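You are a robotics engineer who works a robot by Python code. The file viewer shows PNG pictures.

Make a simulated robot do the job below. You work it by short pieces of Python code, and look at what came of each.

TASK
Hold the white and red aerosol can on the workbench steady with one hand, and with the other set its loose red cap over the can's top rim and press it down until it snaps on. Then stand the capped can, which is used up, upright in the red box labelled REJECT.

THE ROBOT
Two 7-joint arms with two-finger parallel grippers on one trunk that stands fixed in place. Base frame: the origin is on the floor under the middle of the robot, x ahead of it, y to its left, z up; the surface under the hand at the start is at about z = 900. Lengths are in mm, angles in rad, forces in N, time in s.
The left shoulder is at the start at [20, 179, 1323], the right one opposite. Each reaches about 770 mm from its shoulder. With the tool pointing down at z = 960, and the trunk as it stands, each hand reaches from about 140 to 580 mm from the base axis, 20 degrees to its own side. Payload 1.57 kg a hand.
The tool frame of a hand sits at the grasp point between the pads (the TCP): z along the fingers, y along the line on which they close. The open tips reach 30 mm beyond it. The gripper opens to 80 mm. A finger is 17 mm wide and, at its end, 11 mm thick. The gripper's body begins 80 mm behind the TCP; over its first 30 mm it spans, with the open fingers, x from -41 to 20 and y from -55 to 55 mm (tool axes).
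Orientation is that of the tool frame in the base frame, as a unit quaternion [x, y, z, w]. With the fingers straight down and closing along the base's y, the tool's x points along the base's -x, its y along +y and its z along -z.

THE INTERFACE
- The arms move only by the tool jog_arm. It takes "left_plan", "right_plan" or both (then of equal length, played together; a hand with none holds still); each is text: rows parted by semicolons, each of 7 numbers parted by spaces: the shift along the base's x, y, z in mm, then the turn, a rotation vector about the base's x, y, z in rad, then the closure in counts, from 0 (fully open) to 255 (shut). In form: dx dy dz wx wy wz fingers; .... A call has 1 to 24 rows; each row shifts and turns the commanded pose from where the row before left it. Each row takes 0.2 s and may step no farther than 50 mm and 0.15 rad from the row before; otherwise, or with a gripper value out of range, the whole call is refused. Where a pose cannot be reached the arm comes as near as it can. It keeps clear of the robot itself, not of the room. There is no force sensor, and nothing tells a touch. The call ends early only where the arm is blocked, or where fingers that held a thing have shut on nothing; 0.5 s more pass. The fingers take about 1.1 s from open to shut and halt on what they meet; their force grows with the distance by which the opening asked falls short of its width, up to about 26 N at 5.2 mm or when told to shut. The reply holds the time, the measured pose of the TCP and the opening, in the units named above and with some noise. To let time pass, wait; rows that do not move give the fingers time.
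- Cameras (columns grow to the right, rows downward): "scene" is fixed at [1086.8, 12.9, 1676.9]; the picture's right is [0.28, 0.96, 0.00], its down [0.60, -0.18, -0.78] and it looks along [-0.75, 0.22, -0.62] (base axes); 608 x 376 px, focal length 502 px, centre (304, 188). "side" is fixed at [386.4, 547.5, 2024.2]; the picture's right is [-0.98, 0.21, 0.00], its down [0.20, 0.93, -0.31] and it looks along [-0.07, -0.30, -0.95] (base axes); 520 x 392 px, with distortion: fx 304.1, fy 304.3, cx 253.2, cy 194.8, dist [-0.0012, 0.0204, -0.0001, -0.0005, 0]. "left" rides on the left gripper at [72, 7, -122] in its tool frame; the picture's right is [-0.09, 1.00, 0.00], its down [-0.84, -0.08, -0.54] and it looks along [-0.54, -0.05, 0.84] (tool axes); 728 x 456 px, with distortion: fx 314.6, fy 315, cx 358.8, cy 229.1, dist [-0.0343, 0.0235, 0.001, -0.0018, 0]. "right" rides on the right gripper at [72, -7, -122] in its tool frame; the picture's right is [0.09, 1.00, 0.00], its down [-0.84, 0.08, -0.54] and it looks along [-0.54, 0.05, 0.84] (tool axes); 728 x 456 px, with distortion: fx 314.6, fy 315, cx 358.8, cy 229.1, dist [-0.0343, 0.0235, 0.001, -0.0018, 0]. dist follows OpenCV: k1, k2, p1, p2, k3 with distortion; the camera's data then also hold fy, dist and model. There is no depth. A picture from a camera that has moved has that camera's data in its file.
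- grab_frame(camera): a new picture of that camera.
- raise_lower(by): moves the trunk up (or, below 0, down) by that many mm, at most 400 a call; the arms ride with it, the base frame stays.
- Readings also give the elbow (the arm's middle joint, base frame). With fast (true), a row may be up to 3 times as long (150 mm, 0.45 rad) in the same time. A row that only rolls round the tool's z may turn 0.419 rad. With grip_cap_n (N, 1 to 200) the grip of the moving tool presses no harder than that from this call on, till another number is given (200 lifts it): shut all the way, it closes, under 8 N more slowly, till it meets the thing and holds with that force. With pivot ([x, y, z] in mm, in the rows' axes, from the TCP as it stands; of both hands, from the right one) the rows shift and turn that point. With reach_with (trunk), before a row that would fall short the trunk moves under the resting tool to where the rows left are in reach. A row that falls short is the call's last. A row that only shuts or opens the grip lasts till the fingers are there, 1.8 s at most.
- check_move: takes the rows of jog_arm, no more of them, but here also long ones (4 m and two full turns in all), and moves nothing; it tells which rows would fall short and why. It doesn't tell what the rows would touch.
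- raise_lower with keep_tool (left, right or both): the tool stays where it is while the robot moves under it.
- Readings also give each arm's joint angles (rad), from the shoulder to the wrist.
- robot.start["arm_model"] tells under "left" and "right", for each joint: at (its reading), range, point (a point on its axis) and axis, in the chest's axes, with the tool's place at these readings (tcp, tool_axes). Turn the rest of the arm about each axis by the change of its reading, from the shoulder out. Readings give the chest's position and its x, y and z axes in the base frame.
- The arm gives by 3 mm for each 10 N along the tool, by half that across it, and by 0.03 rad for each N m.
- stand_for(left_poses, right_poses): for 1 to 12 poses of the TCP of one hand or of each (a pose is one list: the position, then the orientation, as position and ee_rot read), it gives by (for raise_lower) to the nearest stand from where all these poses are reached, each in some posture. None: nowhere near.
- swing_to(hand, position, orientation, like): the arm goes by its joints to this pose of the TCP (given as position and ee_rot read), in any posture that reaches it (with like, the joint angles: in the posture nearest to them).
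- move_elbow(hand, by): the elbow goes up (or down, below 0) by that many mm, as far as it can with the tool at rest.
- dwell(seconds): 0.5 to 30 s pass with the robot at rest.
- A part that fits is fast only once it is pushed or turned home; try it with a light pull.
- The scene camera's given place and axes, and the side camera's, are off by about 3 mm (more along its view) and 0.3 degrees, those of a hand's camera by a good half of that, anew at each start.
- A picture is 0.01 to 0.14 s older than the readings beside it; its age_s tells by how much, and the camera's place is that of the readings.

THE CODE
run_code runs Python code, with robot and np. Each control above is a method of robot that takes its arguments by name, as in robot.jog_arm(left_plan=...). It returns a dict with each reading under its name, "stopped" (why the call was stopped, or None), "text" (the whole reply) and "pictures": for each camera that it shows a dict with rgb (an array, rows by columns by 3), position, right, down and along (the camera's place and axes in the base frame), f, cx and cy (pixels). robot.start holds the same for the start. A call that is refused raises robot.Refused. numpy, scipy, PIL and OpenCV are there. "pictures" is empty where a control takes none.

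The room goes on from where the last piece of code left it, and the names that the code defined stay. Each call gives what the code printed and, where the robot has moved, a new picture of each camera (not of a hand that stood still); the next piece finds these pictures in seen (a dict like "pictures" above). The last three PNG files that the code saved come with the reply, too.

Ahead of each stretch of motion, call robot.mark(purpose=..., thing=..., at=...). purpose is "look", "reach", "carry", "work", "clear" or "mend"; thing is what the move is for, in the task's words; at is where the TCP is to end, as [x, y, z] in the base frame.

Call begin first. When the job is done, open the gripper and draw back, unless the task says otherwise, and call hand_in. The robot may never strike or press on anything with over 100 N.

Request:
begin()

```text
The code runs in /workdir/runs/start0.
t: 0.0
left_position: [315.1, 397.2, 1224.7]
left_ee_rot: [0.0, 1.0, -0.001, -0.001]
left_grip_width: 80.0
left_joint angles: [1.161, 1.436, -0.723, 1.845, 1.642, -2.011, 0.401]
left_elbow: [81.5, 466.4, 1322.7]
right_position: [469.7, -31.4, 1241.0]
right_ee_rot: [0.0, 1.0, 0.0, 0.0]
right_grip_width: 80.2
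right_joint angles: [1.679, 0.26, -1.278, 1.232, -1.578, 1.908, -2.155]
right_elbow: [304.6, -227.5, 1359.4]
trunk travel left (down, up): [-376.0, 194.0]
chest position: [0.6, -0.1, 1322.2]
chest axes: [[1.0, 0.0, 0.0], [0.0, 1.0, 0.0], [0.0, 0.0, 1.0]]
at 0 s; pictures: scene, right, left, side
```

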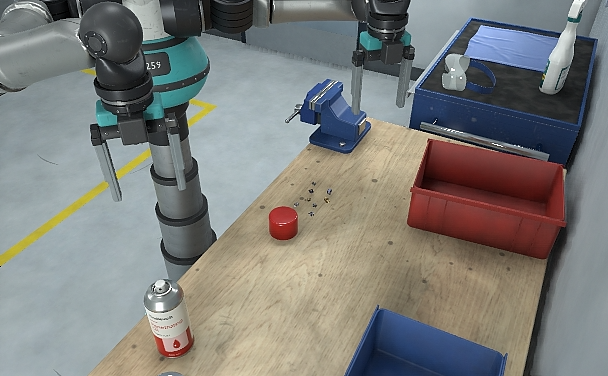

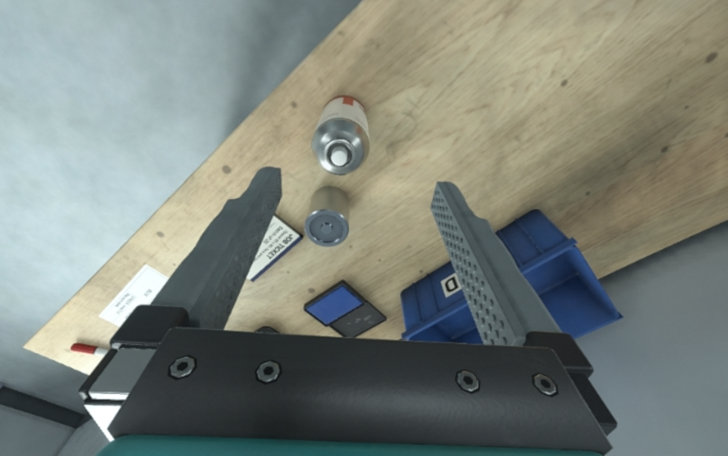

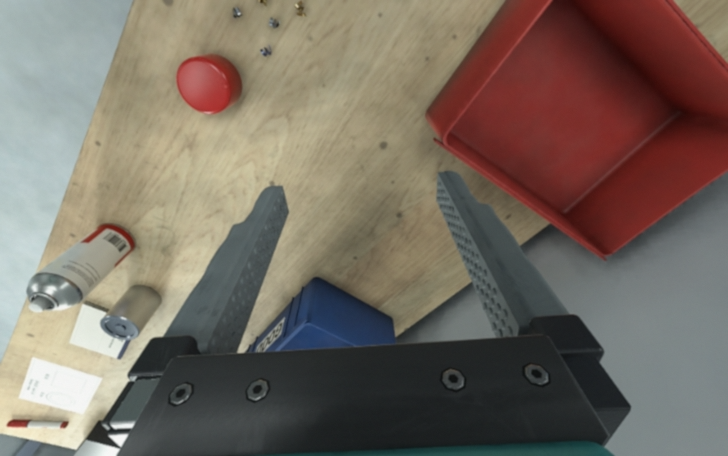

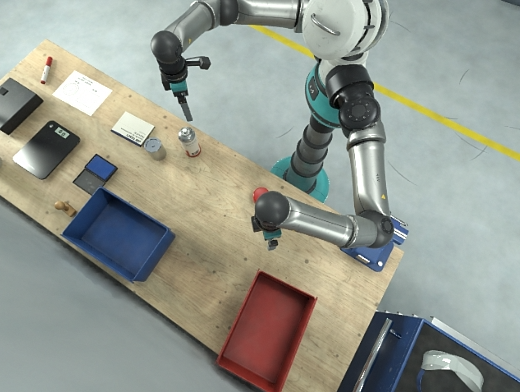

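```python
import cv2, os, json
from PIL import Image
S=robot.start
print(S.keys())
for k,v in S['pictures'].items():
    print(k,{a:(b if a!='rgb' else b.shape) for a,b in v.items()})
print(S['arm_model'])
def save(p,name,sc=3,box=None):
    im=Image.fromarray(p['rgb'])
    if box: im=im.crop(box)
    im=im.resize((im.width*sc,im.height*sc),Image.LANCZOS); im.save(name)
save(S['pictures']['scene'],'scene.png',3)
save(S['pictures']['side'],'side.png',3)
save(S['pictures']['left'],'left.png',2)
```

```text
dict_keys(['stopped', 'text', 't', 'left_position', 'left_ee_rot', 'left_grip_width', 'left_joint angles', 'left_elbow', 'right_position', 'right_ee_rot', 'right_grip_width', 'right_joint angles', 'right_elbow', 'trunk travel left (down, up)', 'chest position', 'chest axes', 'pictures', 'arm_model'])
scene {'position': array([1086.8,   12.9, 1676.9]), 'right': array([0.283 , 0.9591, 0.    ]), 'down': array([ 0.5964, -0.176 , -0.7832]), 'along': array([-0.7512,  0.2216, -0.6218]), 'f': 502.2, 'cx': 304.0, 'cy': 188.0, 'age_s': 0.091, 'rgb': (376, 608, 3)}
right {'position': array([ 396.8,  -39.1, 1363. ]), 'right': array([-9.210e-02,  9.958e-01, -7.000e-04]), 'down': array([0.8367, 0.0778, 0.5421]), 'along': array([ 0.5399,  0.0494, -0.8403]), 'f': 314.6, 'cx': 358.8, 'cy': 229.1, 'fy': 315.0, 'dist': array([-0.0343,  0.0235,  0.001 , -0.0018,  0.    ]), 'model': 'radial', 'age_s': 0.034, 'rgb': (456, 728, 3)}
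left {'position': array([ 243.2,  402.6, 1348.4]), 'right': array([ 9.040e-02,  9.959e-01, -4.000e-04]), 'down': array([ 0.8371, -0.0757,  0.5417]), 'along': array([ 0.5396, -0.0493, -0.8405]), 'f': 314.6, 'cx': 358.8, 'cy': 229.1, 'fy': 315.0, 'dist': array([-0.0343,  0.0235,  0.001 , -0.0018,  0.    ]), 'model': 'radial', 'age_s': 0.041, 'rgb': (456, 728, 3)}
side {'position': array([ 386.4,  547.5, 2024.2]), 'right': array([-0.977 ,  0.2131,  0.    ]), 'down': array([ 0.2027,  0.9292, -0.3089]), 'along': array([-0.0658, -0.3018, -0.9511]), 'f': 304.1, 'cx': 253.2, 'cy': 194.8, 'fy': 304.3, 'dist': array([-0.0012,  0.0204, -0.0001, -0.0005,  0.    ]), 'model': 'radial', 'age_s': 0.062, 'rgb': (392, 520, 3)}
{'left': {'at': [1.16029, 1.43693, -0.72187, 1.84551, 1.64166, -2.0101, 0.4016], 'range': [[-1.15192, 2.96706], [-0.40143, 2.56563], [-2.56563, 2.56563], [0.03491, 2.51327], [-2.86234, 2.86234], [-2.00713, 2.00713], [-3.00197, 3.00197]], 'point': [[20.0, 113.2, 0.0], [20.0, 179.2, 0.0], [30.7, 265.8, -4.7], [81.1, 465.3, -3.4], [163.0, 461.2, 35.0], [315.3, 396.6, 112.7], [315.3, 396.6, 57.7]], 'axis': [[0.0, -1.0, 0.0], [0.3991, 0.0, 0.9169], [-0.1224, -0.9911, 0.0533], [0.4182, -0.1002, -0.9028], [-0.8331, 0.3537, -0.4252], [-0.3906, -0.9206, -0.0003], [-0.0001, -0.0003, 1.0]], 'slides': [False, False, False, False, False, False, False], 'tcp': [315.3, 396.6, -97.3], 'tool_axes': [[-1.0, -0.0003, -0.0001], [-0.0003, 1.0, 0.0003], [0.0001, 0.0003, -1.0]]}, 'right': {'at': [1.67866, 0.26023, -1.27741, 1.23203, -1.5776, 1.90782, -2.15548], 'range': [[-1.15192, 2.96706], [-0.40143, 2.56563], [-2.56563, 2.56563], [0.03491, 2.51327], [-2.86234, 2.86234], [-2.00713, 2.00713], [-3.00197, 3.00197]], 'point': [[20.0, -113.2, 0.0], [20.0, -179.2, 0.0], [103.9, -201.7, 9.1],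 [305.8, -227.9, 39.2], [374.3, -175.8, 67.4], [469.5, -32.0, 127.9], [469.5, -32.0, 72.9]], 'axis': [[0.0, -1.0, 0.0], [0.1076, 0.0, -0.9942], [0.9607, -0.2572, 0.104], [-0.177, -0.2795, 0.9437], [0.5209, 0.7869, 0.3308], [-0.8339, 0.552, 0.0], [0.0, 0.0, -1.0]], 'slides': [False, False, False, False, False, False, False], 'tcp': [469.5, -32.0, -82.1], 'tool_axes': [[-1.0, 0.0001, 0.0], [0.0001, 1.0, 0.0], [0.0, 0.0, -1.0]]}}
at 0 s; pictures: scene.png, side.png, left.png
```

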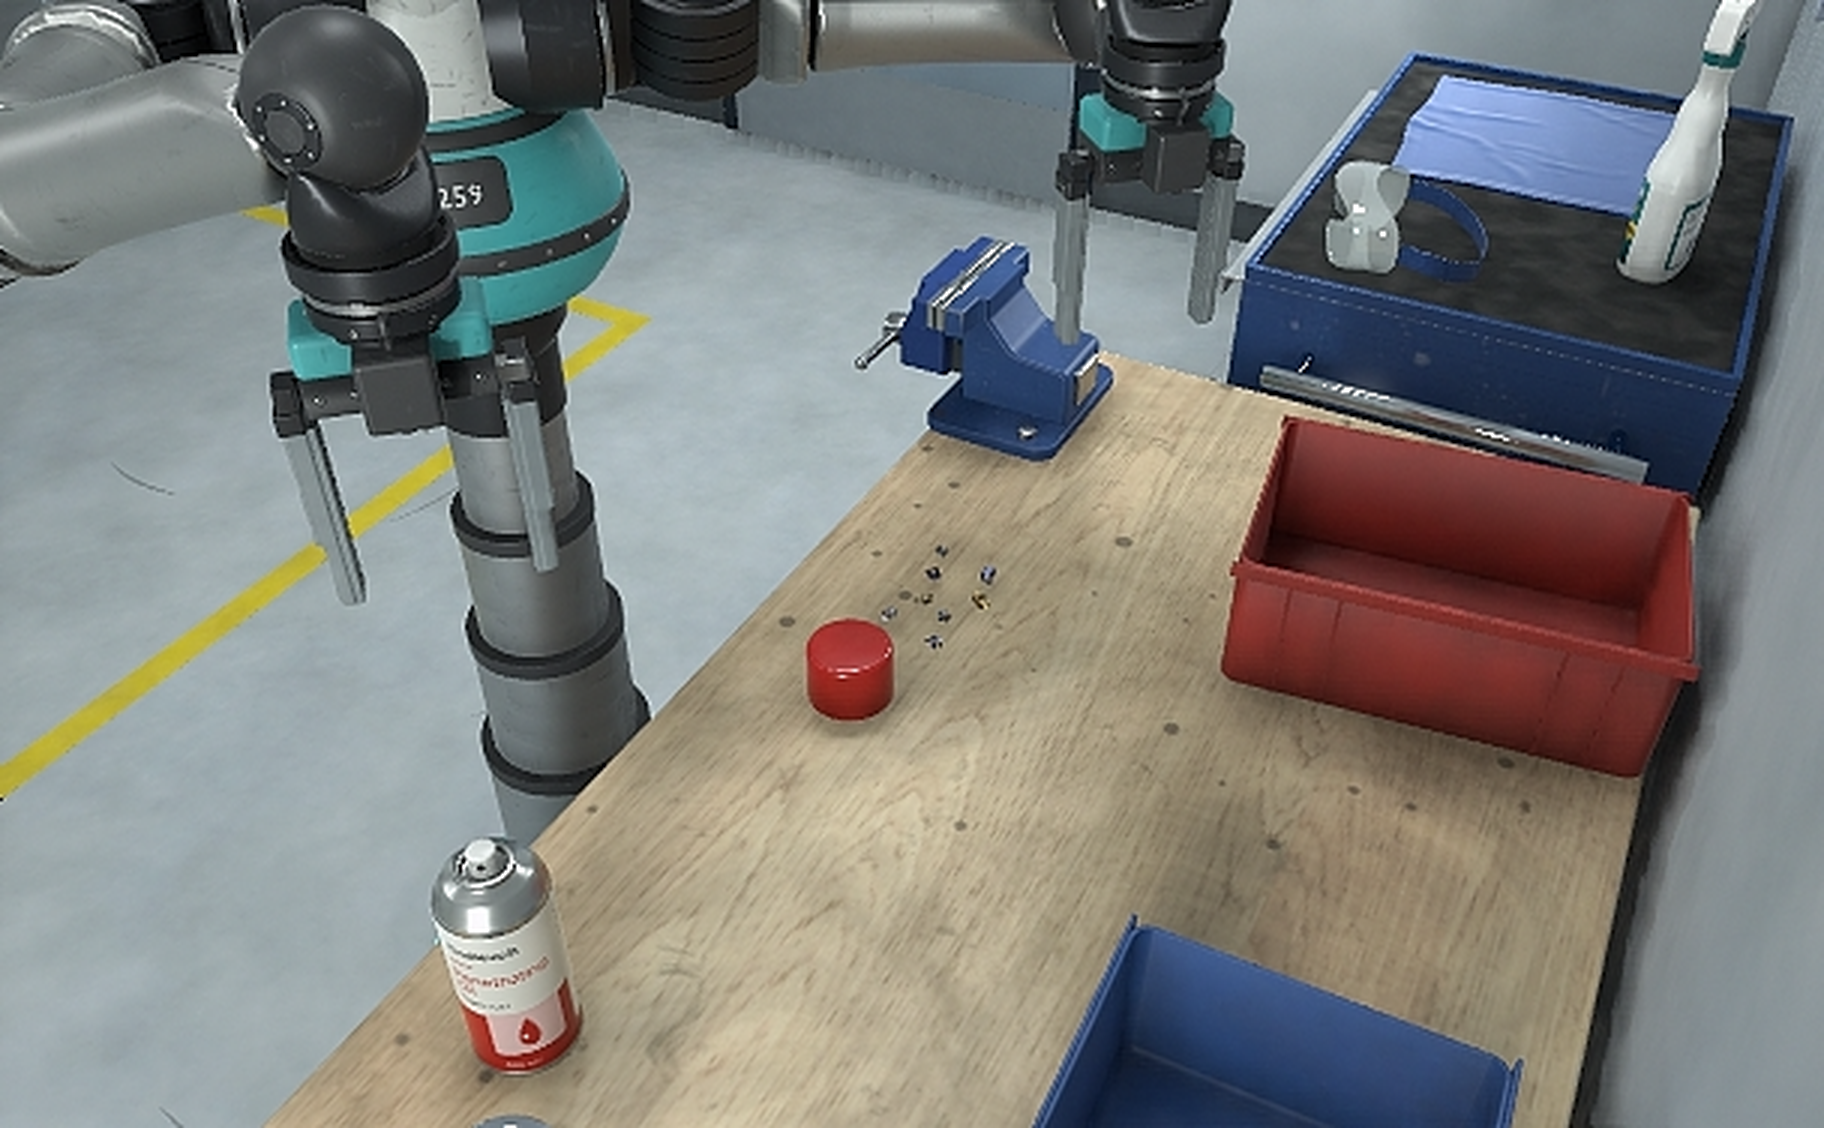

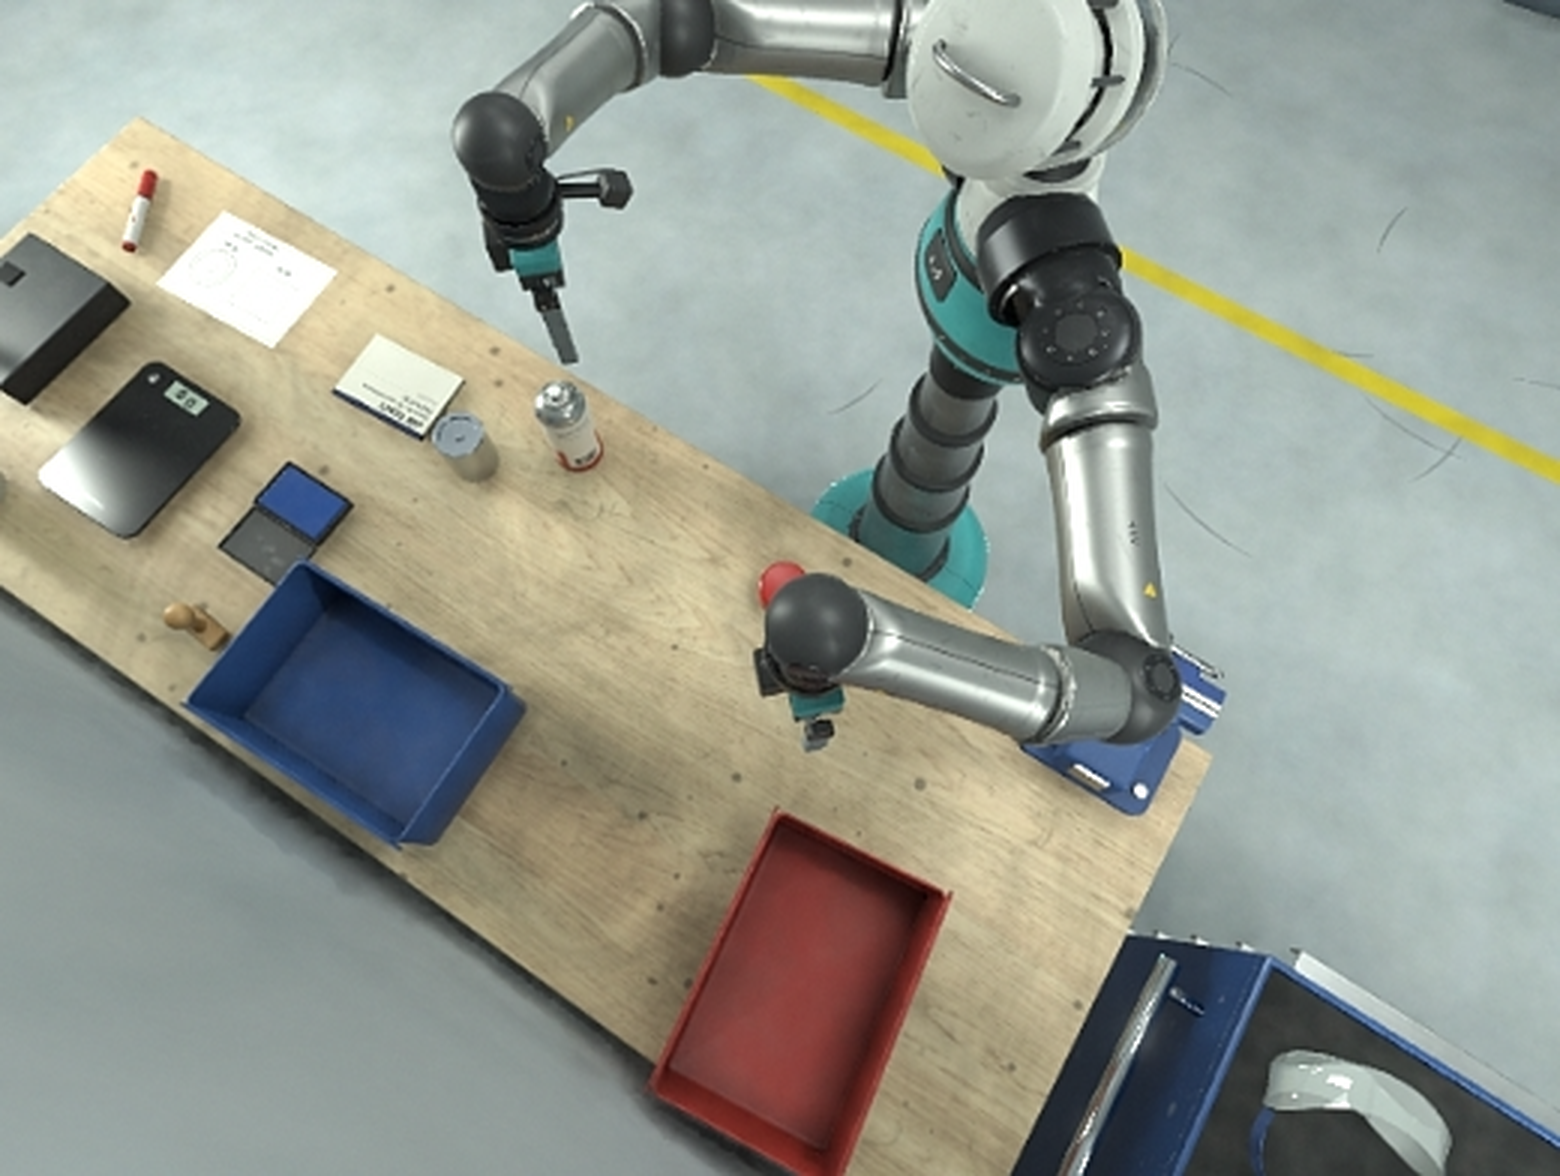

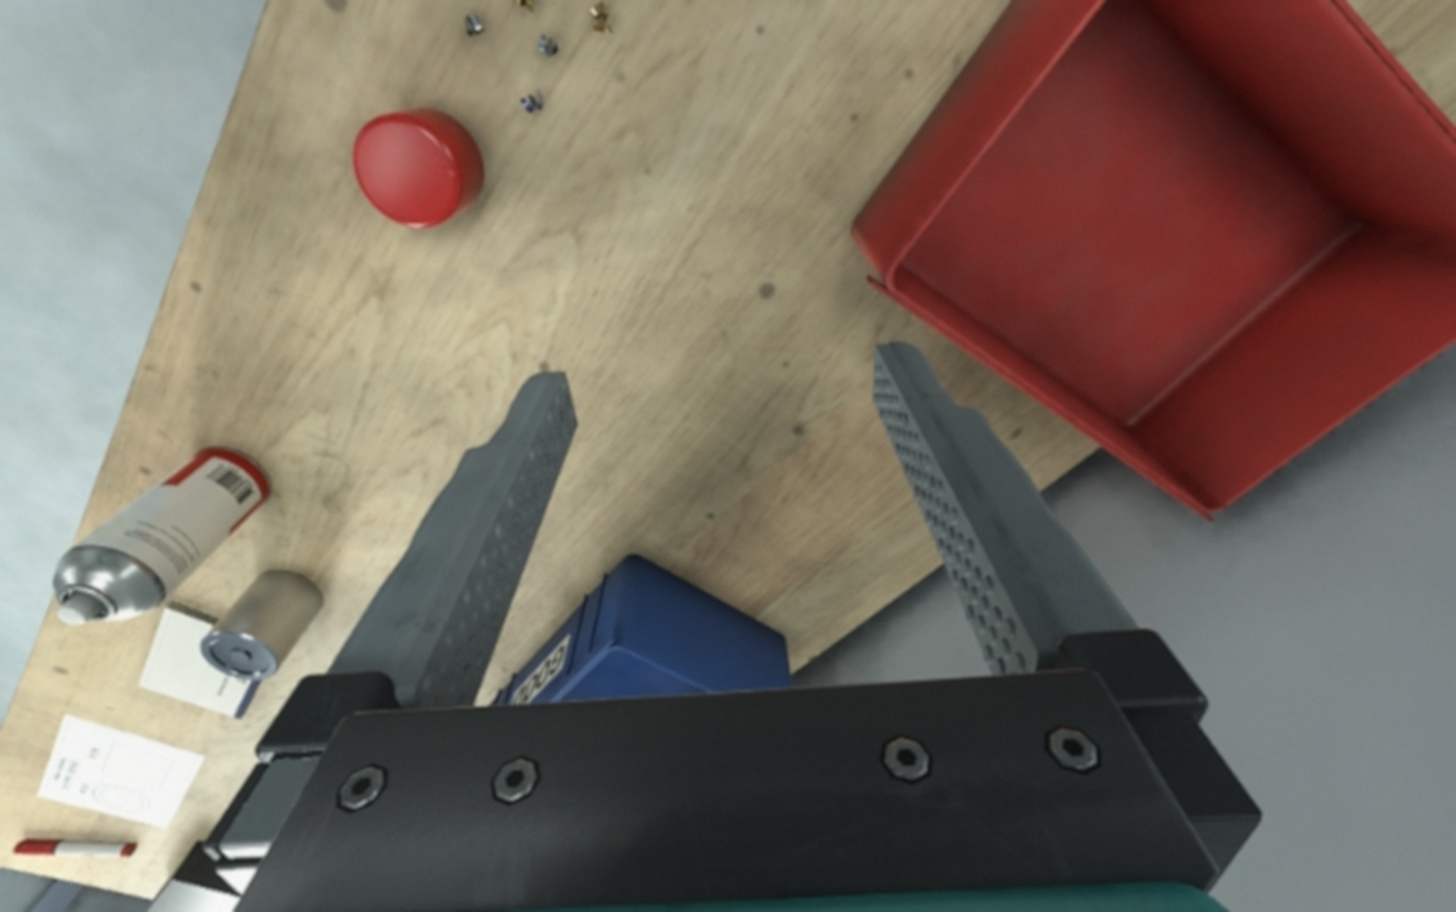

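```python
from scipy.spatial.transform import Rotation as R
from scipy.optimize import least_squares
def KD(p):
    K=np.array([[p['f'],0,p['cx']],[0,p.get('fy',p['f']),p['cy']],[0,0,1.]])
    return K,np.array(p.get('dist',np.zeros(5)),float)
def Rc(p):
    M=np.array([p['right'],p['down'],p['along']],float)
    u,s,vt=np.linalg.svd(M); return u@vt
def ray(p,u,v):
    K,D=KD(p); x=cv2.undistortPoints(np.array([[[u,v]]],float),K,D)[0,0]
    d=Rc(p).T@np.array([x[0],x[1],1]); return np.array(p['position'],float),d/np.linalg.norm(d)
def proj(p,X):
    X=np.atleast_2d(np.array(X,float)); K,D=KD(p)
    Xc=(X-np.array(p['position']))@Rc(p).T
    return cv2.projectPoints(Xc,np.zeros(3),np.zeros(3),K,D)[0][:,0]
def onz(p,u,v,z):
    o,d=ray(p,u,v); return o+d*(z-o[2])/d[2]
def tri(obs):
    A=np.zeros((3,3));b=np.zeros(3);rs=[]
    for p,u,v in obs:
        o,d=ray(p,u,v);M=np.eye(3)-np.outer(d,d);A+=M;b+=M@o;rs.append((o,M))
    X=np.linalg.solve(A,b); return X,[round(float(np.linalg.norm(M@(X-o))),1) for o,M in rs]
P0=S['pictures']
def crop(p,box,sc=8,grid=10,curves=None,pts=None):
    x0,y0,x1,y1=box
    im=np.ascontiguousarray(p['rgb'][y0:y1,x0:x1])
    im=cv2.resize(im,None,fx=sc,fy=sc,interpolation=cv2.INTER_CUBIC)
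    f=lambda q:(int(round((q[0]-x0+.5)*sc-.5)),int(round((q[1]-y0+.5)*sc-.5)))
    if grid:
        for x in range((x0//grid+1)*grid,x1,grid):
            a=f((x,y0));cv2.line(im,(a[0],0),(a[0],8),(255,255,0),1);cv2.putText(im,str(x),(a[0]-12,20),0,.38,(255,255,0),1)
        for y in range((y0//grid+1)*grid,y1,grid):
            a=f((x0,y));cv2.line(im,(0,a[1]),(8,a[1]),(255,255,0),1);cv2.putText(im,str(y),(10,a[1]+4),0,.38,(255,255,0),1)
    for c in curves or []:
        for q in proj(p,c): cv2.circle(im,f(q),1,(0,255,0),-1)
    for q in (pts if pts is not None else []): cv2.circle(im,f(q),2,(0,255,255),-1)
    return im
def sheet(ims,name):
    h=max(i.shape[0] for i in ims)
    Image.fromarray(np.hstack([np.pad(i,((0,h-i.shape[0]),(0,6),(0,0))) for i in ims])).save(name)
def circ(c,r,n=72):
    a=np.linspace(0,2*np.pi,n,endpoint=False); return np.c_[c[0]+r*np.cos(a),c[1]+r*np.sin(a),np.full(n,c[2])]
sheet([crop(P0['scene'],(130,270,210,376),8),crop(P0['right'],(295,85,385,185),8),],'a.png')
sheet([crop(P0['left'],(15,215,145,325),7),crop(P0['side'],(140,115,215,170),10)],'b.png')
sheet([crop(P0['scene'],(255,195,315,250),12),crop(P0['left'],(165,45,255,125),10)],'c.png')
```

```text
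at 0 s; pictures: a.png, b.png, c.png
```

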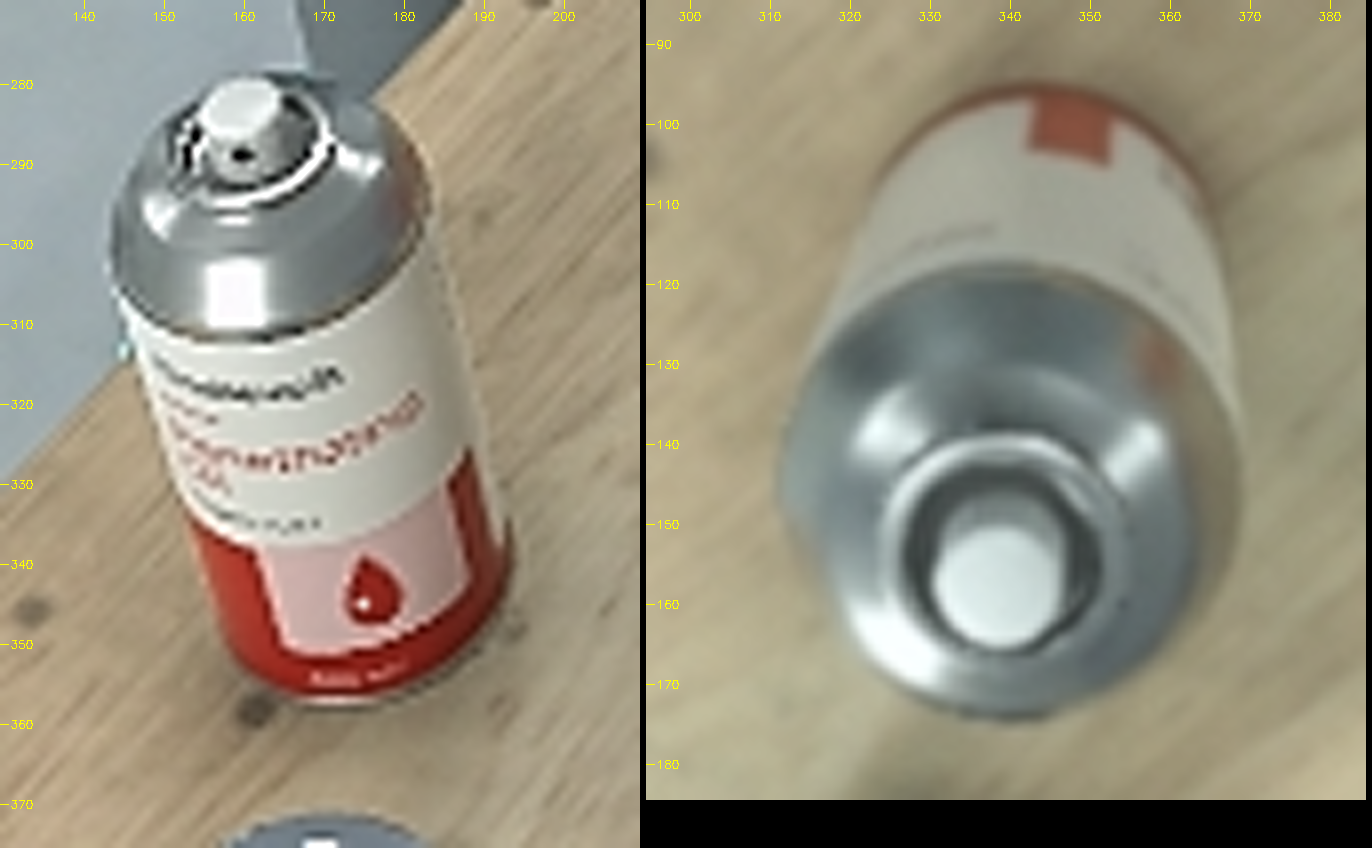

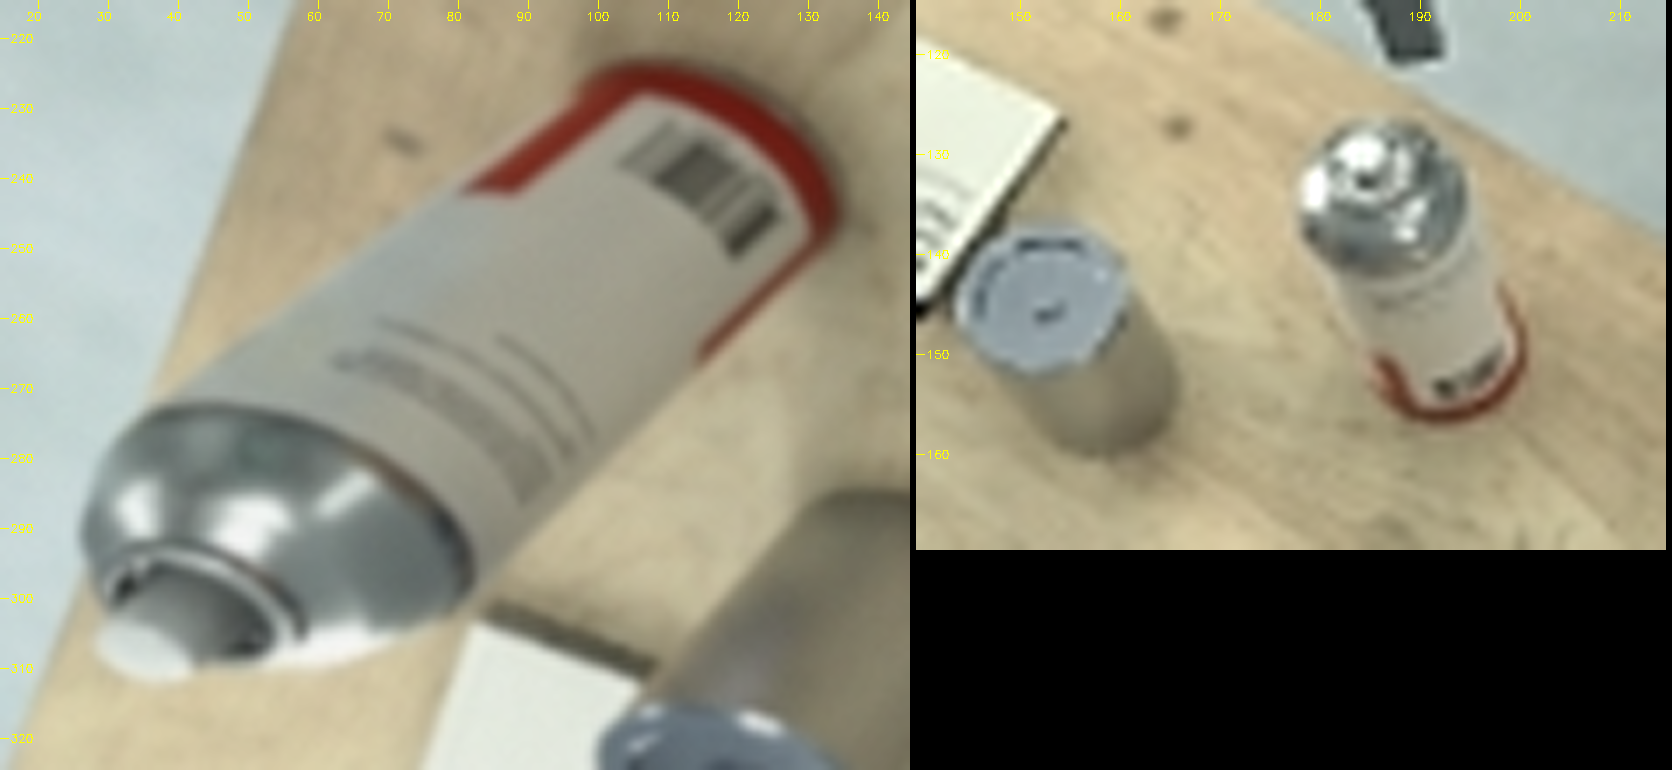

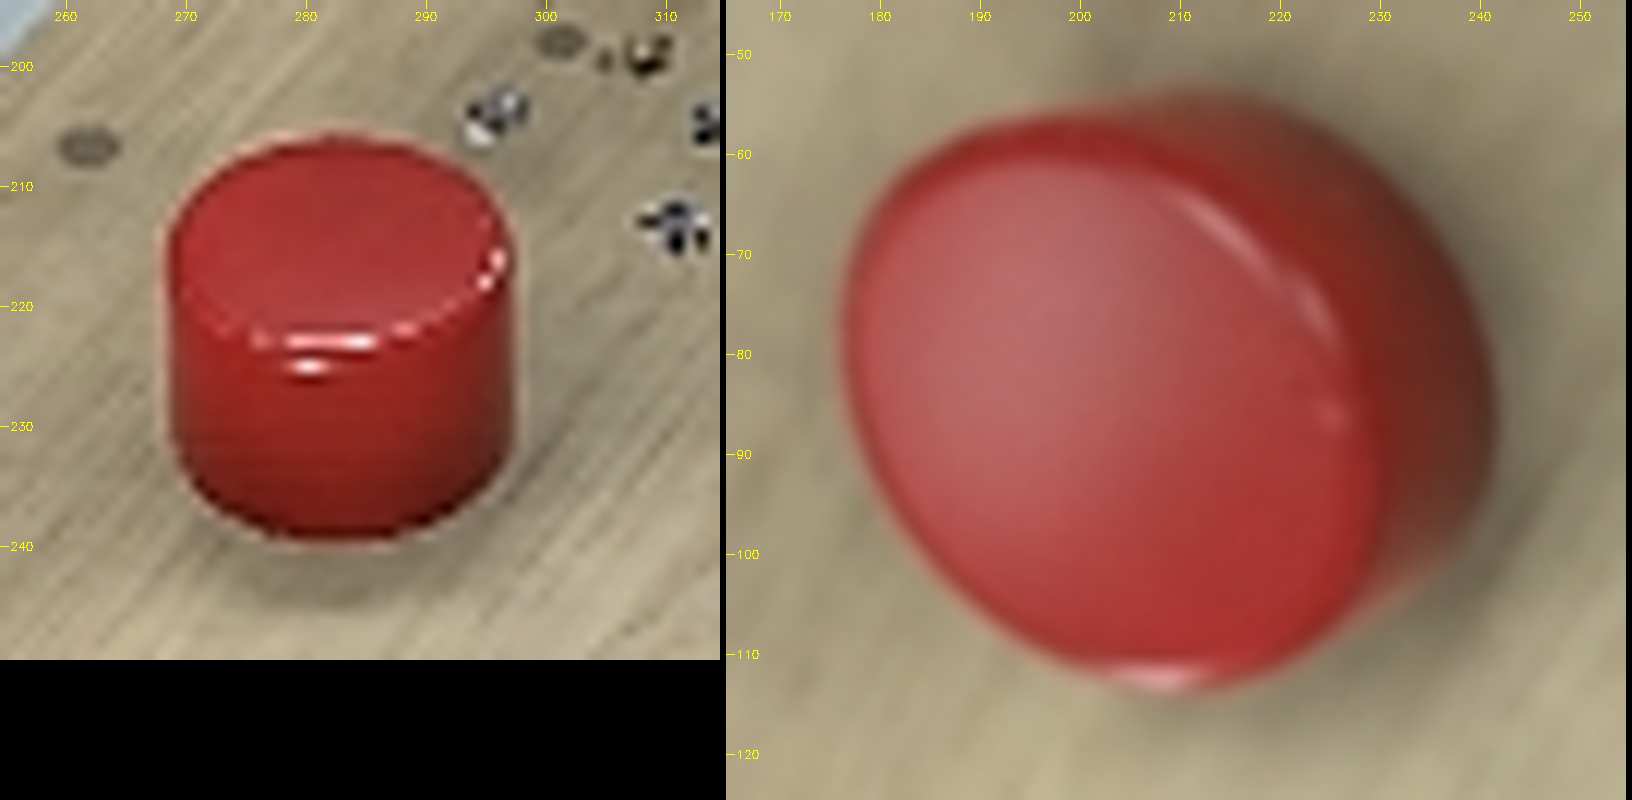

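```python
sc,ri,le,si=P0['scene'],P0['right'],P0['left'],P0['side']
print('nozzle',tri([(sc,159.7,283),(ri,338.5,158),(le,35.3,307.3),(si,184,129.7)]))
print('nozzle',tri([(sc,159.7,283),(ri,338.5,158)]),tri([(ri,338.5,158),(le,35.3,307.3)]))
print('cap top',tri([(sc,282.6,214.7),(le,202,86)]))
# knots
f3=lambda a:(a+.5)/3-.5
f2=lambda a:(a+.5)/2-.5
print('knot1',tri([(sc,f3(1170),f3(728)),(le,f2(766),f2(290)),(si,f3(736),f3(777))]))
print('knot2',tri([(sc,f3(1273),f3(844)),(le,f2(798),f2(430)),(si,f3(642),f3(815))]))
print('knot3',tri([(sc,f3(960),f3(826)),(le,f2(544),f2(366)),(si,f3(674),f3(647)),(ri,564,83)]))
print('knot1 r',proj(ri,tri([(sc,f3(1170),f3(728)),(le,f2(766),f2(290)),(si,f3(736),f3(777))])[0]))
print('knot4',tri([(sc,f3(592),f3(808)),(le,f2(196),f2(287)),(si,f3(706),f3(466))]))
print('knot5',tri([(sc,f3(401),f3(1040)),(le,72,234.5),(ri,294,105)]))
print('grey can top',tri([(si,152,144.8),(le,f2(238),f2(655)),(ri,326.5,228)]))
print('box corners')
print(tri([(sc,f3(1236),f3(566)),(si,f3(778),f3(813)),(le,f2(880),f2(283))]))
print(tri([(sc,f3(1287),f3(420)),(si,f3(950),f3(895))]))
print(tri([(sc,f3(1694),f3(668)),(si,f3(652),f3(1087)),(le,f2(1213),f2(513))]))
print(tri([(sc,f3(1224),f3(675)),(le,f2(854),f2(232))]))
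sheet([crop(ri,(0,0,728,456),2,50)],'a.png')
```

```text
nozzle (array([ 510.72629812,  -52.06595148, 1057.90151608]), [5.4, 2.8, 3.7, 0.9])
nozzle (array([ 509.54542281,  -53.21239854, 1059.35544677]), [3.9, 3.9]) (array([ 511.45047589,  -48.97199308, 1057.25136764]), [1.4, 1.4])
cap top (array([281.7442097 , 206.08646913, 942.9282896 ]), [5.0, 5.0])
knot1 (array([387.98107047, 420.82156833, 900.58279939]), [6.1, 3.4, 2.9])
knot2 (array([507.6595515 , 441.42006461, 899.95361747]), [4.9, 3.2, 1.9])
knot3 (array([432.63826576, 245.49730422, 898.3755965 ]), [6.0, 3.9, 1.7, 0.8])
knot1 r [[712.87833374  57.50223187]]
knot4 (array([345.90993009,   5.8054974 , 897.31159722]), [5.5, 4.9, 2.4])
knot5 (array([ 497.6664981, -125.1223107,  896.9095598]), [5.6, 3.0, 3.2])
grey can top (array([649.14525721, -63.47437882, 975.99218308]), [0.5, 1.0, 1.0])
box corners
(array([ 351.63564929,  477.64401239, 1011.67051282]), [8.4, 5.0, 3.8])
(array([ 191.1234616 ,  598.03657319, 1011.16767319]), [5.8, 5.8])
(array([ 531.35006669,  712.18448469, 1012.68411513]), [2.9, 0.7, 2.7])
(array([350.22025596, 480.50753346, 906.11383016]), [5.5, 5.5])
at 0 s; pictures: a.png
```

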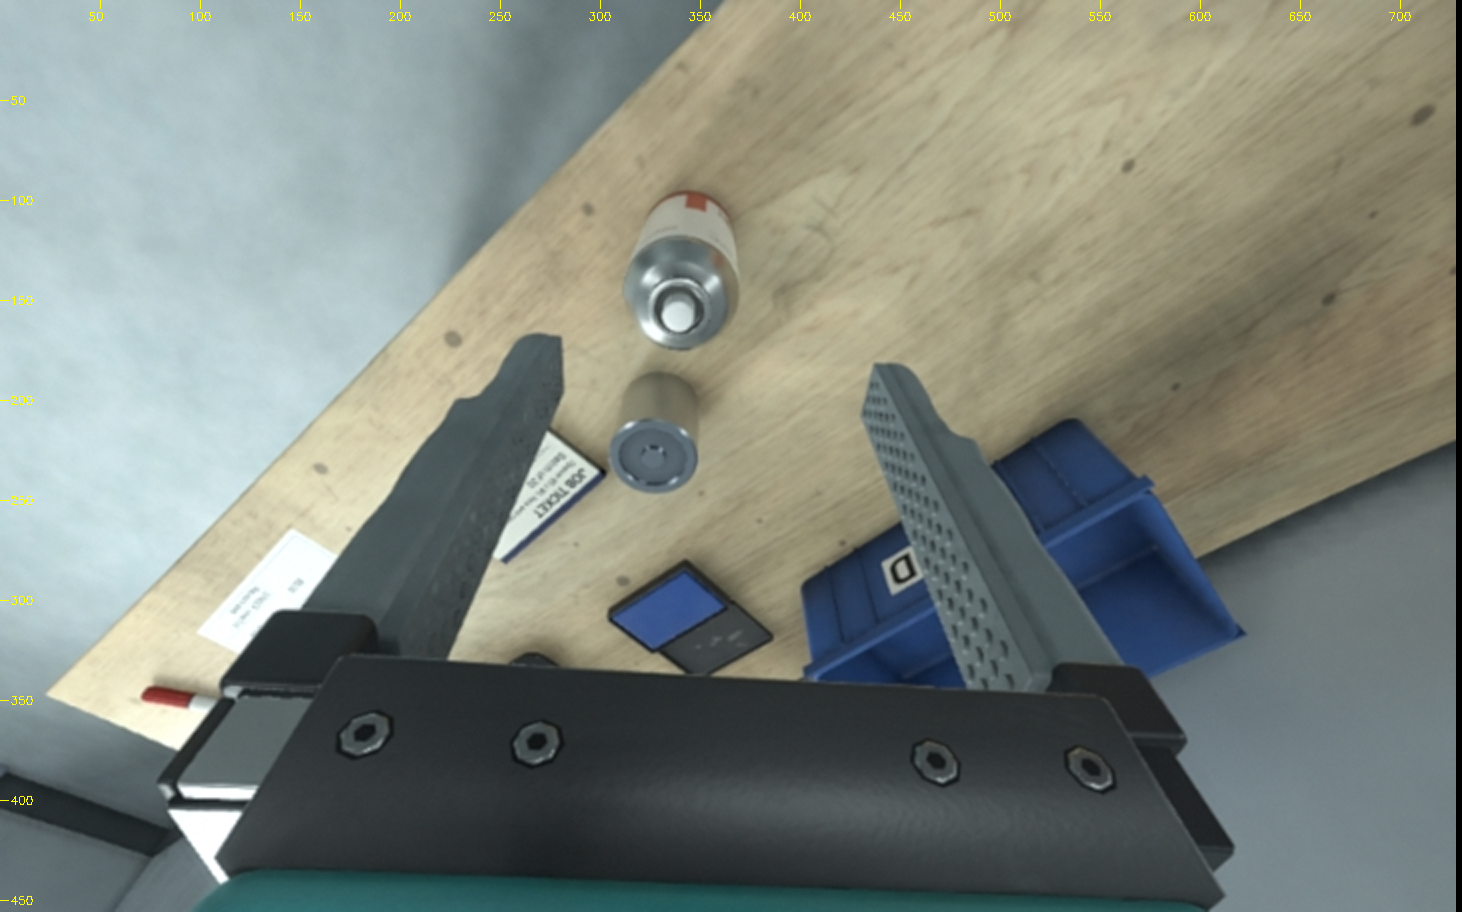

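```python
def avg(cam,n=4):
    fr=[robot.grab_frame(camera=cam)['pictures'][cam] for _ in range(n)]
    p=dict(fr[-1]); p['rgb']=np.mean([f['rgb'].astype(float) for f in fr],0).round().astype(np.uint8)
    for k in('position','right','down','along'): p[k]=np.mean([f[k] for f in fr],0)
    p['name']=cam
    return p
A0={c:avg(c) for c in('scene','side','left','right')}
for c in A0: print(c,A0[c]['position'],A0[c]['along'])
X0,Y0,N=100,-350,900
def rect(p,z=899):
    xs,ys=np.meshgrid(np.arange(N)+X0,np.arange(1100)+Y0,indexing='ij')
    W=np.c_[xs.ravel(),ys.ravel(),np.full(xs.size,z)].astype(float)
    Xc=(W-p['position'])@Rc(p).T
    K,D=KD(p); x=Xc[:,0]/Xc[:,2];y=Xc[:,1]/Xc[:,2];r2=x*x+y*y
    k=1+D[0]*r2+D[1]*r2**2
    u=K[0,0]*(x*k+2*D[2]*x*y+D[3]*(r2+2*x*x))+K[0,2]; v=K[1,1]*(y*k+D[2]*(r2+2*y*y)+2*D[3]*x*y)+K[1,2]
    return cv2.remap(p['rgb'],u.reshape(xs.shape).astype('f4'),v.reshape(xs.shape).astype('f4'),cv2.INTER_CUBIC)
RC={c:rect(A0[c]) for c in A0}
sheet([RC['scene'],RC['side']],'a.png');sheet([RC['left'],RC['right']],'b.png')
```

```text
scene [1086.8   12.9 1676.9] [-0.7512  0.2216 -0.6218]
side [ 386.4  547.5 2024.2] [-0.0658 -0.3018 -0.9511]
left [ 243.2  402.6 1348.4] [ 0.5396 -0.0493 -0.8405]
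right [ 396.8  -39.1 1363. ] [ 0.5399  0.0494 -0.8403]
at 0 s; pictures: none, as the robot has not moved
```

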